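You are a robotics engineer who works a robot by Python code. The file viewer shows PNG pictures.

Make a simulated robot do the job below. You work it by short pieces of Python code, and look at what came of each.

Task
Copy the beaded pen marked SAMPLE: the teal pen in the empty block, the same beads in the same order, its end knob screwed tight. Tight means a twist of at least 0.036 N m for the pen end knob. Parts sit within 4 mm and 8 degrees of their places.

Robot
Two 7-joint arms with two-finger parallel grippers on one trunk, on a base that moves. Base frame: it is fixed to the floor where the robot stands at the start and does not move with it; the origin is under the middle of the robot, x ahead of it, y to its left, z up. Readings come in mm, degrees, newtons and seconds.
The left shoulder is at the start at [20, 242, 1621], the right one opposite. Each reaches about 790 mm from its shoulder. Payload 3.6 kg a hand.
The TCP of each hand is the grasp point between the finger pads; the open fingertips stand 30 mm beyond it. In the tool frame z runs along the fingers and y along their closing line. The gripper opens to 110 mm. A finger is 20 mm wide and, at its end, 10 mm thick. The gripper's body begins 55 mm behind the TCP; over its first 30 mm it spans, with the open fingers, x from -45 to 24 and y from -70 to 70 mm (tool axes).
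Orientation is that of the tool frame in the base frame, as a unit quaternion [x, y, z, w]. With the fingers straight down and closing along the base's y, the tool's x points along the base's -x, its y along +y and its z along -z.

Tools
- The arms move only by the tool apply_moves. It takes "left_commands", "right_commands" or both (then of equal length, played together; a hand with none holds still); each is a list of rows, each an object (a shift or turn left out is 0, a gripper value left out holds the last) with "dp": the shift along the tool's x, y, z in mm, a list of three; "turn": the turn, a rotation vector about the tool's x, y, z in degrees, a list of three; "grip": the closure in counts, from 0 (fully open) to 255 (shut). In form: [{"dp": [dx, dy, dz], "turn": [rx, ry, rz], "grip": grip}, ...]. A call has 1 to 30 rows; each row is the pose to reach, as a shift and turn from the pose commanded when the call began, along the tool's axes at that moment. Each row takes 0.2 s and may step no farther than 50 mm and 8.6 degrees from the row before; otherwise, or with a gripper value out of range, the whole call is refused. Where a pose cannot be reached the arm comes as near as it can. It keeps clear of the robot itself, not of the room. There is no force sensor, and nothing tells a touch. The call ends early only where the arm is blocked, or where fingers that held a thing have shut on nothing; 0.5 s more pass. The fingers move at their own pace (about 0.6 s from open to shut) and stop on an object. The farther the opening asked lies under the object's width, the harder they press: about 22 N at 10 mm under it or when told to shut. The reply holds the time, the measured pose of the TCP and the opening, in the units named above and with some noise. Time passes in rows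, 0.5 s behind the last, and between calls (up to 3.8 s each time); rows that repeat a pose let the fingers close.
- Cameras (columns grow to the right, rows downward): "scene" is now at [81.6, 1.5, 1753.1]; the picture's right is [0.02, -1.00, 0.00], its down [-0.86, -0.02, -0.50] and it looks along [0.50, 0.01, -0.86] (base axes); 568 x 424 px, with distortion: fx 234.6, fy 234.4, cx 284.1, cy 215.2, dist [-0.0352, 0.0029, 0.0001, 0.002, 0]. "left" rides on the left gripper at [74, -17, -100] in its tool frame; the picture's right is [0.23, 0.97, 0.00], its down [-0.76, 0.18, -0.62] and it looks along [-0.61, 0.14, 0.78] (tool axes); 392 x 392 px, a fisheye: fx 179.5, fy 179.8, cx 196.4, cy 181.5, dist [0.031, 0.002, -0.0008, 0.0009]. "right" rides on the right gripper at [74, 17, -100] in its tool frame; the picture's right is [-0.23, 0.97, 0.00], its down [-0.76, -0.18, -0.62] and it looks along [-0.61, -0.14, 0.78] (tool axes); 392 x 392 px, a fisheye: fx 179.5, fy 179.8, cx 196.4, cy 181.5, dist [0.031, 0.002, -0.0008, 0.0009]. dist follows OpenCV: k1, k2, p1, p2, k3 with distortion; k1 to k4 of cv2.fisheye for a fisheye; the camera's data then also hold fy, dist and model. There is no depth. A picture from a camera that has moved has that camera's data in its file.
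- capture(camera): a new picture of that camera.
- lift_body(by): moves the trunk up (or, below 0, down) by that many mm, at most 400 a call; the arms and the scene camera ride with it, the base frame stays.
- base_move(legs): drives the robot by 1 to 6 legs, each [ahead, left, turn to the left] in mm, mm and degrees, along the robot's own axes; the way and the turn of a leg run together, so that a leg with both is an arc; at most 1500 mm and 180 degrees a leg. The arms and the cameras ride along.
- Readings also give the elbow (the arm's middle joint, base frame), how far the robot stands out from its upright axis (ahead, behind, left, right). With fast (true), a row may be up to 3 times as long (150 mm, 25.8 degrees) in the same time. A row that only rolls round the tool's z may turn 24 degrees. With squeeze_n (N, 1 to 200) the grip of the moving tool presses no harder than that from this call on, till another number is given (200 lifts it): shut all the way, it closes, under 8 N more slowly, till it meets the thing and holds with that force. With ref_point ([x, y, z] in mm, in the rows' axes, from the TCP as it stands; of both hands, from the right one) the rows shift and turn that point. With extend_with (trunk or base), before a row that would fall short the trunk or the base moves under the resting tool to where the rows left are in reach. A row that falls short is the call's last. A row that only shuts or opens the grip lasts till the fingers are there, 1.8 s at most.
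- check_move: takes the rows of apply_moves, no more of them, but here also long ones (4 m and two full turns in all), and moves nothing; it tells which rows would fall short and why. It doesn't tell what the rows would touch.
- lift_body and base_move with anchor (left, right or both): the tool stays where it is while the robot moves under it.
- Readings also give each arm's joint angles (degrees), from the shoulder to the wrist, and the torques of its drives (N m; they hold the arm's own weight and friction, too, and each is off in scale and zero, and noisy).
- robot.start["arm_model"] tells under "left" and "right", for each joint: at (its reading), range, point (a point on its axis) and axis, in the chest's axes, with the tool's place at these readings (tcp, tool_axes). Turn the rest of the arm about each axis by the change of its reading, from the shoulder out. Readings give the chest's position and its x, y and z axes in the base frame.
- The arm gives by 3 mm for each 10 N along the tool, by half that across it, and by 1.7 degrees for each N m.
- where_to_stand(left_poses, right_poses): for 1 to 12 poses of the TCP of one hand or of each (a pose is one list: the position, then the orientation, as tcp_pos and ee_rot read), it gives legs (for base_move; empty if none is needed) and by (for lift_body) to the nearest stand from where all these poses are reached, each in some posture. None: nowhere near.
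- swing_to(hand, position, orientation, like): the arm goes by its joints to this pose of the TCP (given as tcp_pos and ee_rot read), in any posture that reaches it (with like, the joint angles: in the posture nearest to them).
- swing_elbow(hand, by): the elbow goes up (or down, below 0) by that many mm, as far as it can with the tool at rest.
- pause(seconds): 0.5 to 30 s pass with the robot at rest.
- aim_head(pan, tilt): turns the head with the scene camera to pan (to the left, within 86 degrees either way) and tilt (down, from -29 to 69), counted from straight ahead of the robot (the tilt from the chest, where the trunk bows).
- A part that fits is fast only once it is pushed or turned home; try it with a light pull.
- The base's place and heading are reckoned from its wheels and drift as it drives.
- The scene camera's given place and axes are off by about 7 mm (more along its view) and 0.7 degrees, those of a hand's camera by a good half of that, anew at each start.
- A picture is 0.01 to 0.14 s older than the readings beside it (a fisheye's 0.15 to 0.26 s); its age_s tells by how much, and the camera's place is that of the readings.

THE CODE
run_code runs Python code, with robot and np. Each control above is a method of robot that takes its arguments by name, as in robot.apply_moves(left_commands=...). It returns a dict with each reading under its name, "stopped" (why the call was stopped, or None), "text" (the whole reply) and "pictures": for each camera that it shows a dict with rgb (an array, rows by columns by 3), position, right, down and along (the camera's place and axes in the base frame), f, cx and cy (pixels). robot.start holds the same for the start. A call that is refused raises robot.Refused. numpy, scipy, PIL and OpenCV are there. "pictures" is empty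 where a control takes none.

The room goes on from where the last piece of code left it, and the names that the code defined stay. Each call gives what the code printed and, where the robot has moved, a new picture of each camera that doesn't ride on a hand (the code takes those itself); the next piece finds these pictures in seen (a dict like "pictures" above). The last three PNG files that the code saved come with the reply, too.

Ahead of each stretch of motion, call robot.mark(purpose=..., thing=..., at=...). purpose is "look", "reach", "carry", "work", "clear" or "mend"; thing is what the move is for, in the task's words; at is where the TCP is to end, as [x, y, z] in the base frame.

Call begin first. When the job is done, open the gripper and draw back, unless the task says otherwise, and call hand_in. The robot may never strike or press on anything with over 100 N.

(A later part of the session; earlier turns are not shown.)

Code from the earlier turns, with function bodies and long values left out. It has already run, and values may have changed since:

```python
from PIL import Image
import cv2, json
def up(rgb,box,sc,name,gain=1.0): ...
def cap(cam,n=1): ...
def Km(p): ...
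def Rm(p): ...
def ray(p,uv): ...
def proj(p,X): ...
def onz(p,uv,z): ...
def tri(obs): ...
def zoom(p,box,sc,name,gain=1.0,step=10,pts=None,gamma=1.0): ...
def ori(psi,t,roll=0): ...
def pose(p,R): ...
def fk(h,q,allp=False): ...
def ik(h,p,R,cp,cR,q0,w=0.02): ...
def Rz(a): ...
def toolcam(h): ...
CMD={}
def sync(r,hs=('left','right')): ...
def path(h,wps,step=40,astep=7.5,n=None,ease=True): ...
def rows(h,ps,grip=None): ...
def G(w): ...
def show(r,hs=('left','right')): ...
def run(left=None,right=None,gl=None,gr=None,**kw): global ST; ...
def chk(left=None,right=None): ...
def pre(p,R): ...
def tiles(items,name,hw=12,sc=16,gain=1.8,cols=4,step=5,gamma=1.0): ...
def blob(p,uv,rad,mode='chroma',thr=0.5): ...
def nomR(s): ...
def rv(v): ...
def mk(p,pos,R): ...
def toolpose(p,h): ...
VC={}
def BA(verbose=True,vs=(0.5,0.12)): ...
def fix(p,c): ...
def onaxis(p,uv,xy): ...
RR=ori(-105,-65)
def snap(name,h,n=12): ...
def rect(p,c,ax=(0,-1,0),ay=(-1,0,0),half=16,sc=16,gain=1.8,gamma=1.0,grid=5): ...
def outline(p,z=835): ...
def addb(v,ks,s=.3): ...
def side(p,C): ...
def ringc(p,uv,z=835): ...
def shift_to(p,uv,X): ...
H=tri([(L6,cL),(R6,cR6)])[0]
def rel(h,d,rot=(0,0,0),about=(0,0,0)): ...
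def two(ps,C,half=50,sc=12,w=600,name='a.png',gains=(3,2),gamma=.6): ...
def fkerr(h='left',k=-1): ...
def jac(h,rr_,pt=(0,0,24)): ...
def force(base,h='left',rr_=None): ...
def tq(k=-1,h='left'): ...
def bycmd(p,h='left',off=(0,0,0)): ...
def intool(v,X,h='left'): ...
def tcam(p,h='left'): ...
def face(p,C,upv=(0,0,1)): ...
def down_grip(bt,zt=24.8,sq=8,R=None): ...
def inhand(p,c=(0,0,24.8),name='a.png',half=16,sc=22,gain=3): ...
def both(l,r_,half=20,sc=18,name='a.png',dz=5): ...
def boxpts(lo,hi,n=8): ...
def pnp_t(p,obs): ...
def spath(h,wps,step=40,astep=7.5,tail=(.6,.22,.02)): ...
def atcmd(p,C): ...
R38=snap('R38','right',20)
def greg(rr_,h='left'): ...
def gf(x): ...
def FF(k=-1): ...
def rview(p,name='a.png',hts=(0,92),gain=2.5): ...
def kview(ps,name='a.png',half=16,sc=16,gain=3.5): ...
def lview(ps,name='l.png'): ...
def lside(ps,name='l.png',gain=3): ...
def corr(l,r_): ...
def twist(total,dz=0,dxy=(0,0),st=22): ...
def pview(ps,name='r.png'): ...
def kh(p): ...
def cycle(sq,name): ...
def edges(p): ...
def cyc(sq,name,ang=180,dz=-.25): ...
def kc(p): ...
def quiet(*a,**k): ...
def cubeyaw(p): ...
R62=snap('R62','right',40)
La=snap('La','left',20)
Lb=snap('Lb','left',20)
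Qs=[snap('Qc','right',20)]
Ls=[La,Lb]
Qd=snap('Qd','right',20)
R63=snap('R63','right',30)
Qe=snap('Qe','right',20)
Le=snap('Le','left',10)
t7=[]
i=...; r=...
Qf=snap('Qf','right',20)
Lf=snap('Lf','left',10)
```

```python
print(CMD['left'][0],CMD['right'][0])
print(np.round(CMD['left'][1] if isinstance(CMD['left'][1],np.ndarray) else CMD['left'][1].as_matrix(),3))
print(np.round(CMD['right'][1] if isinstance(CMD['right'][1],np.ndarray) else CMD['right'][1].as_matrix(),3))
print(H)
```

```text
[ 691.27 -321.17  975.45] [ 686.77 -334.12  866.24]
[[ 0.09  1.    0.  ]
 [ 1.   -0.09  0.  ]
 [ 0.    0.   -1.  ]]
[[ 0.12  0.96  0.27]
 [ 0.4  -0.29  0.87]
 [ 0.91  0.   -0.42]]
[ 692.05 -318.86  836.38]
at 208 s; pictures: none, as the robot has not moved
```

```python
robot.mark(purpose='clear',thing='pen end knob',at=[620,-230,1040])
r=run([rel('left',[0,0,0])],gl=G(32))
print(r['stopped'])
pL,RL=CMD['left']
r=run(spath('left',[(pL+[0,0,35],RL),(pL+[-15,18,52],RL),([620,-230,1040],RL)]))
print(r['stopped'])
p=snap('Rrel','right',12)
two([p],H+[0,0,70],half=75,sc=6,w=500,name='rel.png',gains=(2,))
```

```text
t 208.3 stopped None ["left joints allow a turn about the tool's z of: [190.0, -190.0]"] chest [231.6, -239.6, 1222.7]
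  left [691.6, -319.4, 975.7] err [0.3 1.8 0.2] [0.  0.  0.1] w 32.3 q [90.1, 0.8, -90.3, 68.6, 117.3, -105.5, 11.5] tq [17.63, 0.15, 5.04, 1.61, -0.09, -0.04, 0.06] el [578.2, -52.9, 1186.1]
None
t 210.2 stopped None ["left joints allow a turn about the tool's z of: [230.0, -190.0]"] chest [231.6, -239.5, 1222.7]
  left [619.7, -228.2, 1039.5] err [-0.3  1.8 -0.5] [0.  0.  0.1] w 32.3 q [99.6, 21.3, -91.3, 104.2, 127.1, -108.2, 27.6] tq [15.73, 0.94, 5.67, 0.74, -0.11, -0.02, 0.07] el [580.4, 58.4, 1234.2]
None
Rrel tool [ 685.94 -336.37  867.38] vs cmd [-0.83 -2.25  1.14] [ 0.   -0.12 -0.38]
at 210 s; pictures: scene, rel.png
```

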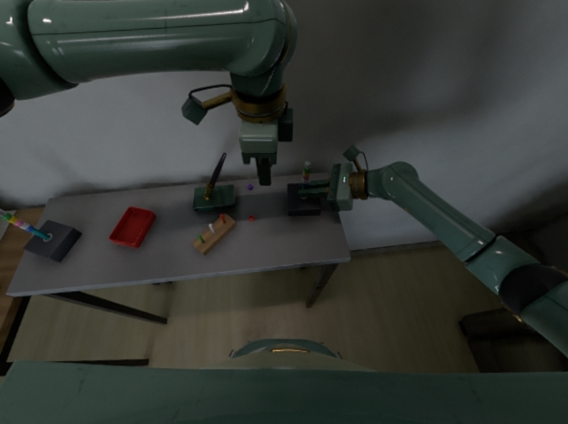

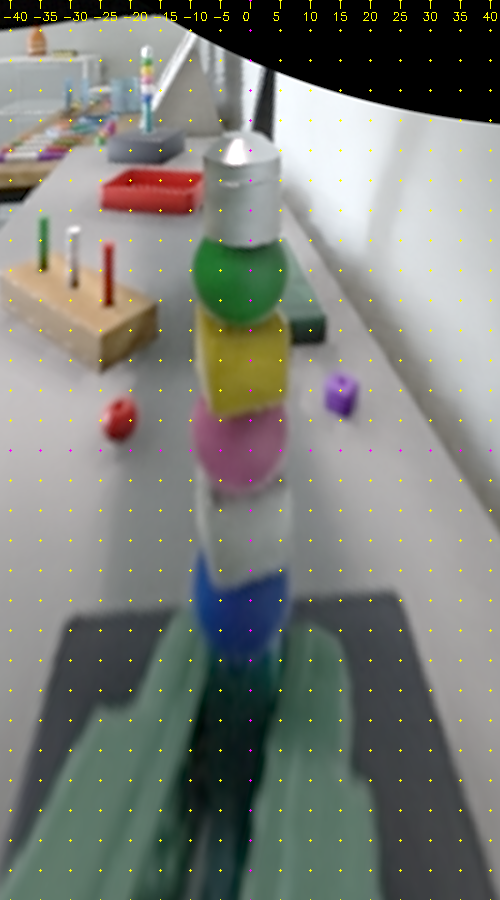

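```python
robot.mark(purpose='clear',thing='teal pen',at=[671,-400,874])
r=run(right=[rel('right',[0,0,0])],gr=G(44))
print(r['stopped'])
r=run(right=spath('right',[([671,-400,874],RR)]))
print(r['stopped'])
p=snap('Rf','right',20)
print([k for k in VC if k.startswith('R')])
two([R38,p],H+[0,0,60],half=75,sc=7,w=400,name='fin.png',gains=(2,2))
```

```text
t 210.7 stopped None ["right joints allow a turn about the tool's z of: [80.0, -300.0]"] chest [231.5, -239.5, 1222.7]
  right [686.4, -333.1, 867.1] err [-0.4  1.   0.9] [ 0.  -0.2 -0.5] w 44.4 q [37.6, 28.9, -47.8, 82.8, 113.1, -53.4, 125.3] tq [11.53, 1.78, 5.33, 5.72, 0.45, 0.45, 0.14] el [380.8, -625.2, 984.1]
None
t 212.0 stopped None ["right joints allow a turn about the tool's z of: [80.0, -310.0]"] chest [231.5, -239.6, 1222.7]
  right [669.8, -400.5, 875.4] err [-1.2 -0.5  1.4] [-0.1 -0.1 -0.3] w 44.4 q [35.2, 37.1, -43.7, 84.9, 123.6, -60.8, 120.7] tq [10.24, 4.46, 5.32, 5.6, 0.45, 0.5, 0.18] el [352.2, -666.7, 1000.4]
None
Rf tool [ 669.08 -400.43  876.58] vs cmd [-1.92 -0.43  2.58] [-0.09  0.05 -0.32]
['R0', 'R1', 'R2', 'R3', 'R4', 'R6', 'R7', 'R8', 'R9', 'R10', 'R11', 'R12', 'R13', 'R15', 'R16', 'R17', 'R18', 'R19', 'R21', 'R22', 'R22b', 'R23', 'R24', 'R26', 'R27', 'R28', 'R30', 'R31', 'R32', 'R34', 'R35', 'R36', 'R38', 'R39', 'R40', 'R40c', 'R41', 'R42', 'R43', 'R44', 'R47', 'R48', 'R49', 'R50', 'R51', 'R52', 'R53', 'R54', 'R55', 'R56', 'R57', 'R58', 'R59', 'R60', 'R61', 'R62', 'R63', 'Rrel', 'Rf']
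at 212 s; pictures: scene, fin.png
```

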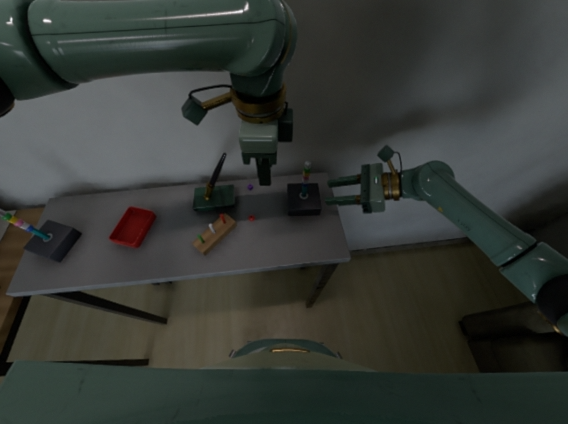

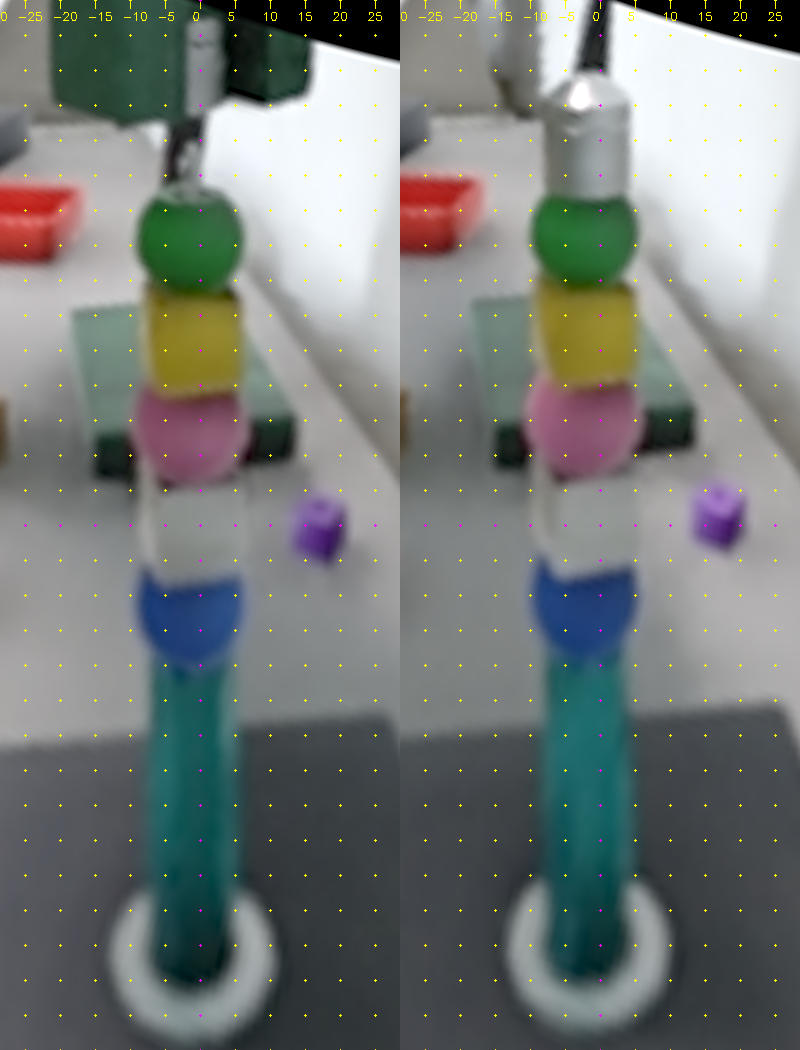

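```python
robot.mark(purpose='clear',thing='teal pen',at=[648,-465,910])
r=run(right=spath('right',[([648,-465,910],RR)]))
print(r['stopped'])
s=snap('Sfin','scene',16)
pr=snap('Rf2','right',16)
print([k for k in VC if not k.startswith('R')])
SP=np.array([613,314,896.])
a=rect(s,SP,side(s,SP),(0,0,-1),half=80,sc=5,gain=2,gamma=.7,grid=20)[:,250:550]
b=rect(pr,SP,side(pr,SP),(0,0,-1),half=80,sc=5,gain=1.5,gamma=.8,grid=20)[:,250:550]
C=H+[0,0,60]
c=rect(s,C,side(s,C),(0,0,-1),half=80,sc=5,gain=3,gamma=.7,grid=20)[:,250:550]
d=rect(pr,C,side(pr,C),(0,0,-1),half=80,sc=5,gain=2,gamma=.7,grid=20)[:,250:550]
Image.fromarray(np.hstack([a,b,c,d])).save('cmp.png')
im=(255*np.clip(s['rgb'].astype(float)*1.8/255,0,1)**.8).astype(np.uint8)[130:310,0:420]
Image.fromarray(cv2.resize(im,None,fx=3.5,fy=3.5,interpolation=cv2.INTER_CUBIC)).save('sc.png')
s0=robot.start['pictures']['scene']['rgb']
Image.fromarray(cv2.resize((255*np.clip(s0.astype(float)*1.5/255,0,1)**.8).astype(np.uint8),None,fx=2.5,fy=2.5,interpolation=cv2.INTER_CUBIC)).save('s0.png')
```

```text
t 213.3 stopped None ["right joints allow a turn about the tool's z of: [80.0, -320.0]"] chest [231.5, -239.6, 1222.7]
  right [648.1, -464.8, 909.8] err [ 0.1  0.2 -0.2] [-0.1 -0.1 -0.2] w 44.4 q [32.5, 48.0, -39.1, 91.3, 132.6, -65.2, 120.6] tq [9.35, 6.79, 6.1, 4.55, 0.59, 0.38, 0.09] el [328.8, -711.1, 1029.6]
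None
Rf2 tool [ 646.2  -466.16  910.1 ] vs cmd [-1.8  -1.16  0.1 ] [-0.15 -0.07 -0.22]
['L0', 'L3', 'S0', 'S2', 'S3', 'L4', 'S4', 'L5', 'L6', 'L7', 'L8', 'L9', 'L10', 'L11', 'L12', 'L13', 'L14', 'L15', 'L16', 'L17', 'L18', 'S18', 'L19', 'L20', 'L21', 'L22', 'L23', 'L24', 'L24b', 'L24c', 'L25', 'L26', 'L27', 'L28', 'L29', 'L30', 'L31', 'L32', 'L33', 'L34', 'L35', 'L36', 'S36', 'L37', 'L38', 'L39', 'L40', 'S40', 'L41', 'L43', 'L44', 'L45', 'L46', 'L47', 'L48', 'L49', 'L50', 'L51', 'L52', 'L53', 'L54', 'L56', 'L57', 'L58', 'Q58', 'L59', 'Q59', 'L60', 'Q60', 'L61', 'Q61', 'Qa', 'Qb', 'L62', 'La', 'Lb', 'Qc', 'Qd', 'Qe', 'Le', 'Qf', 'Lf', 'Sfin']
at 213 s; pictures: scene, cmp.png, sc.png, s0.png
```

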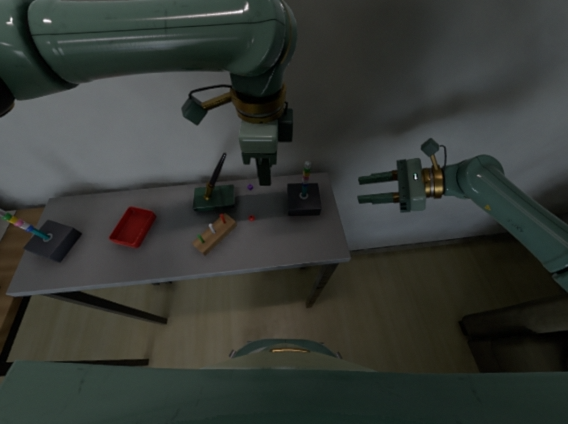

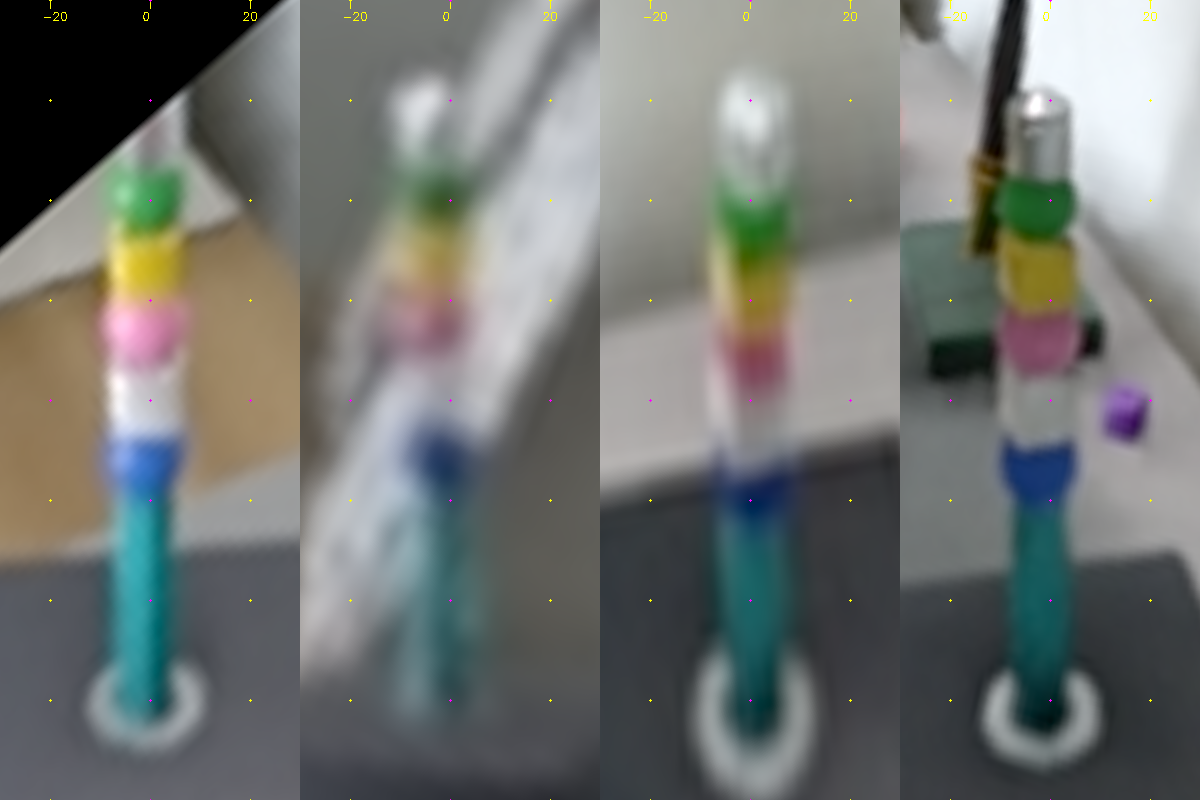

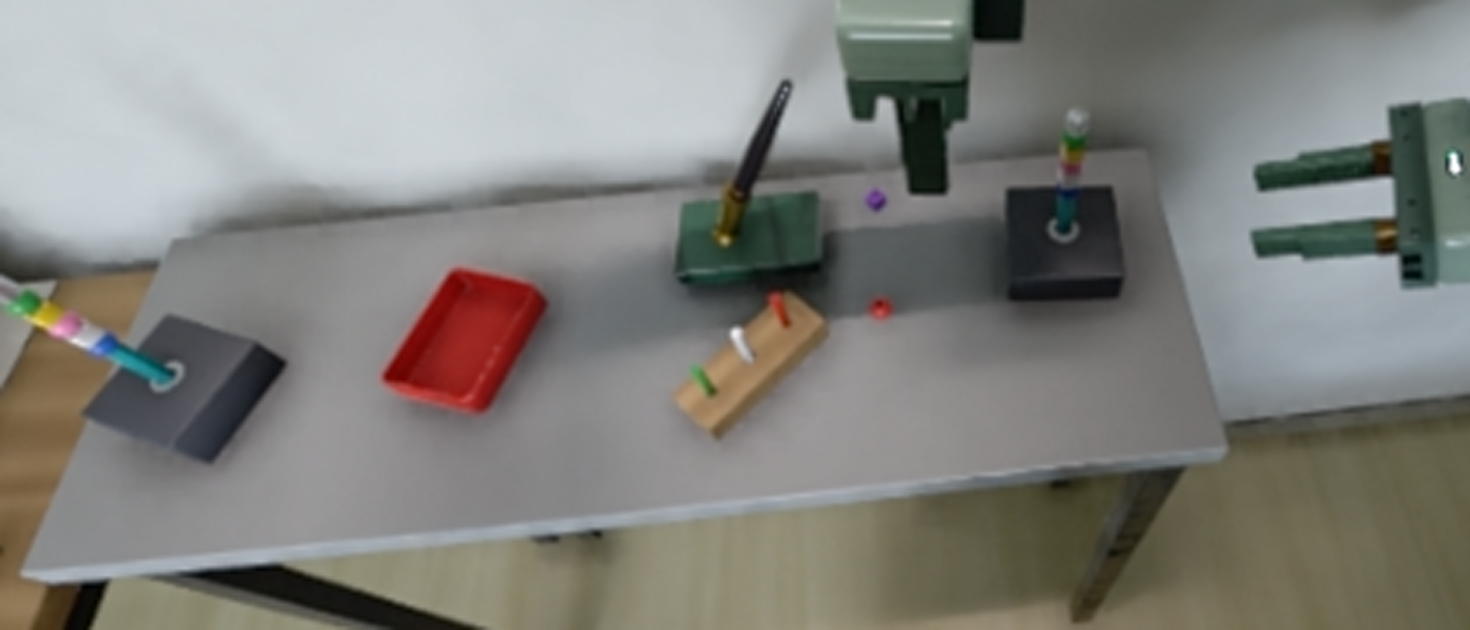

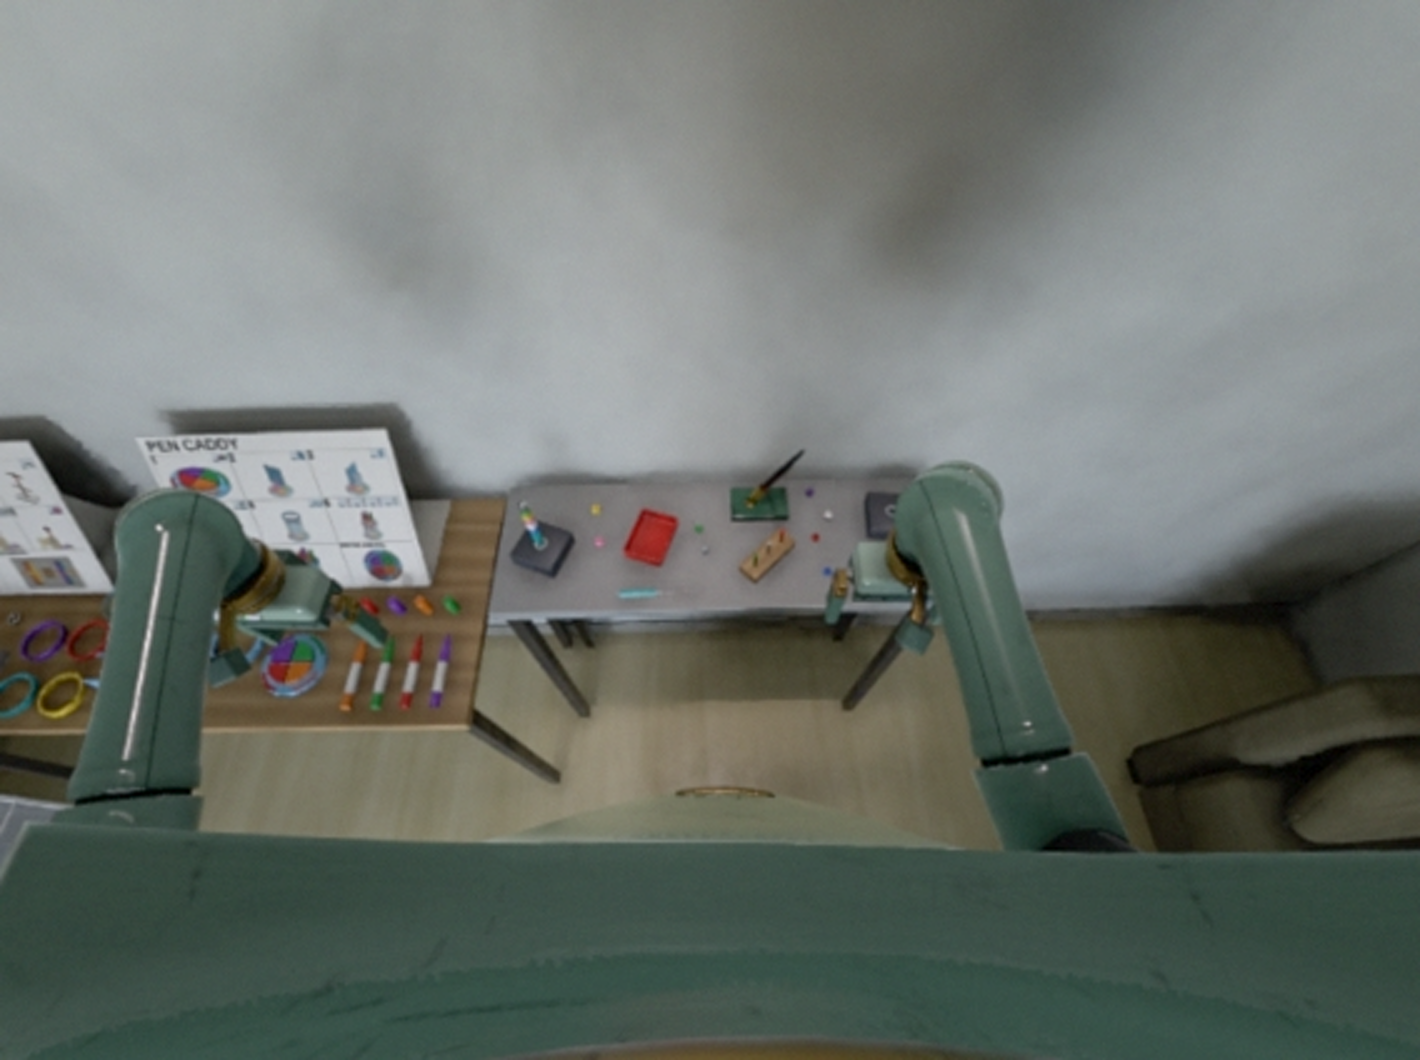

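Request:
hand_in()

```text
Handed in.
```

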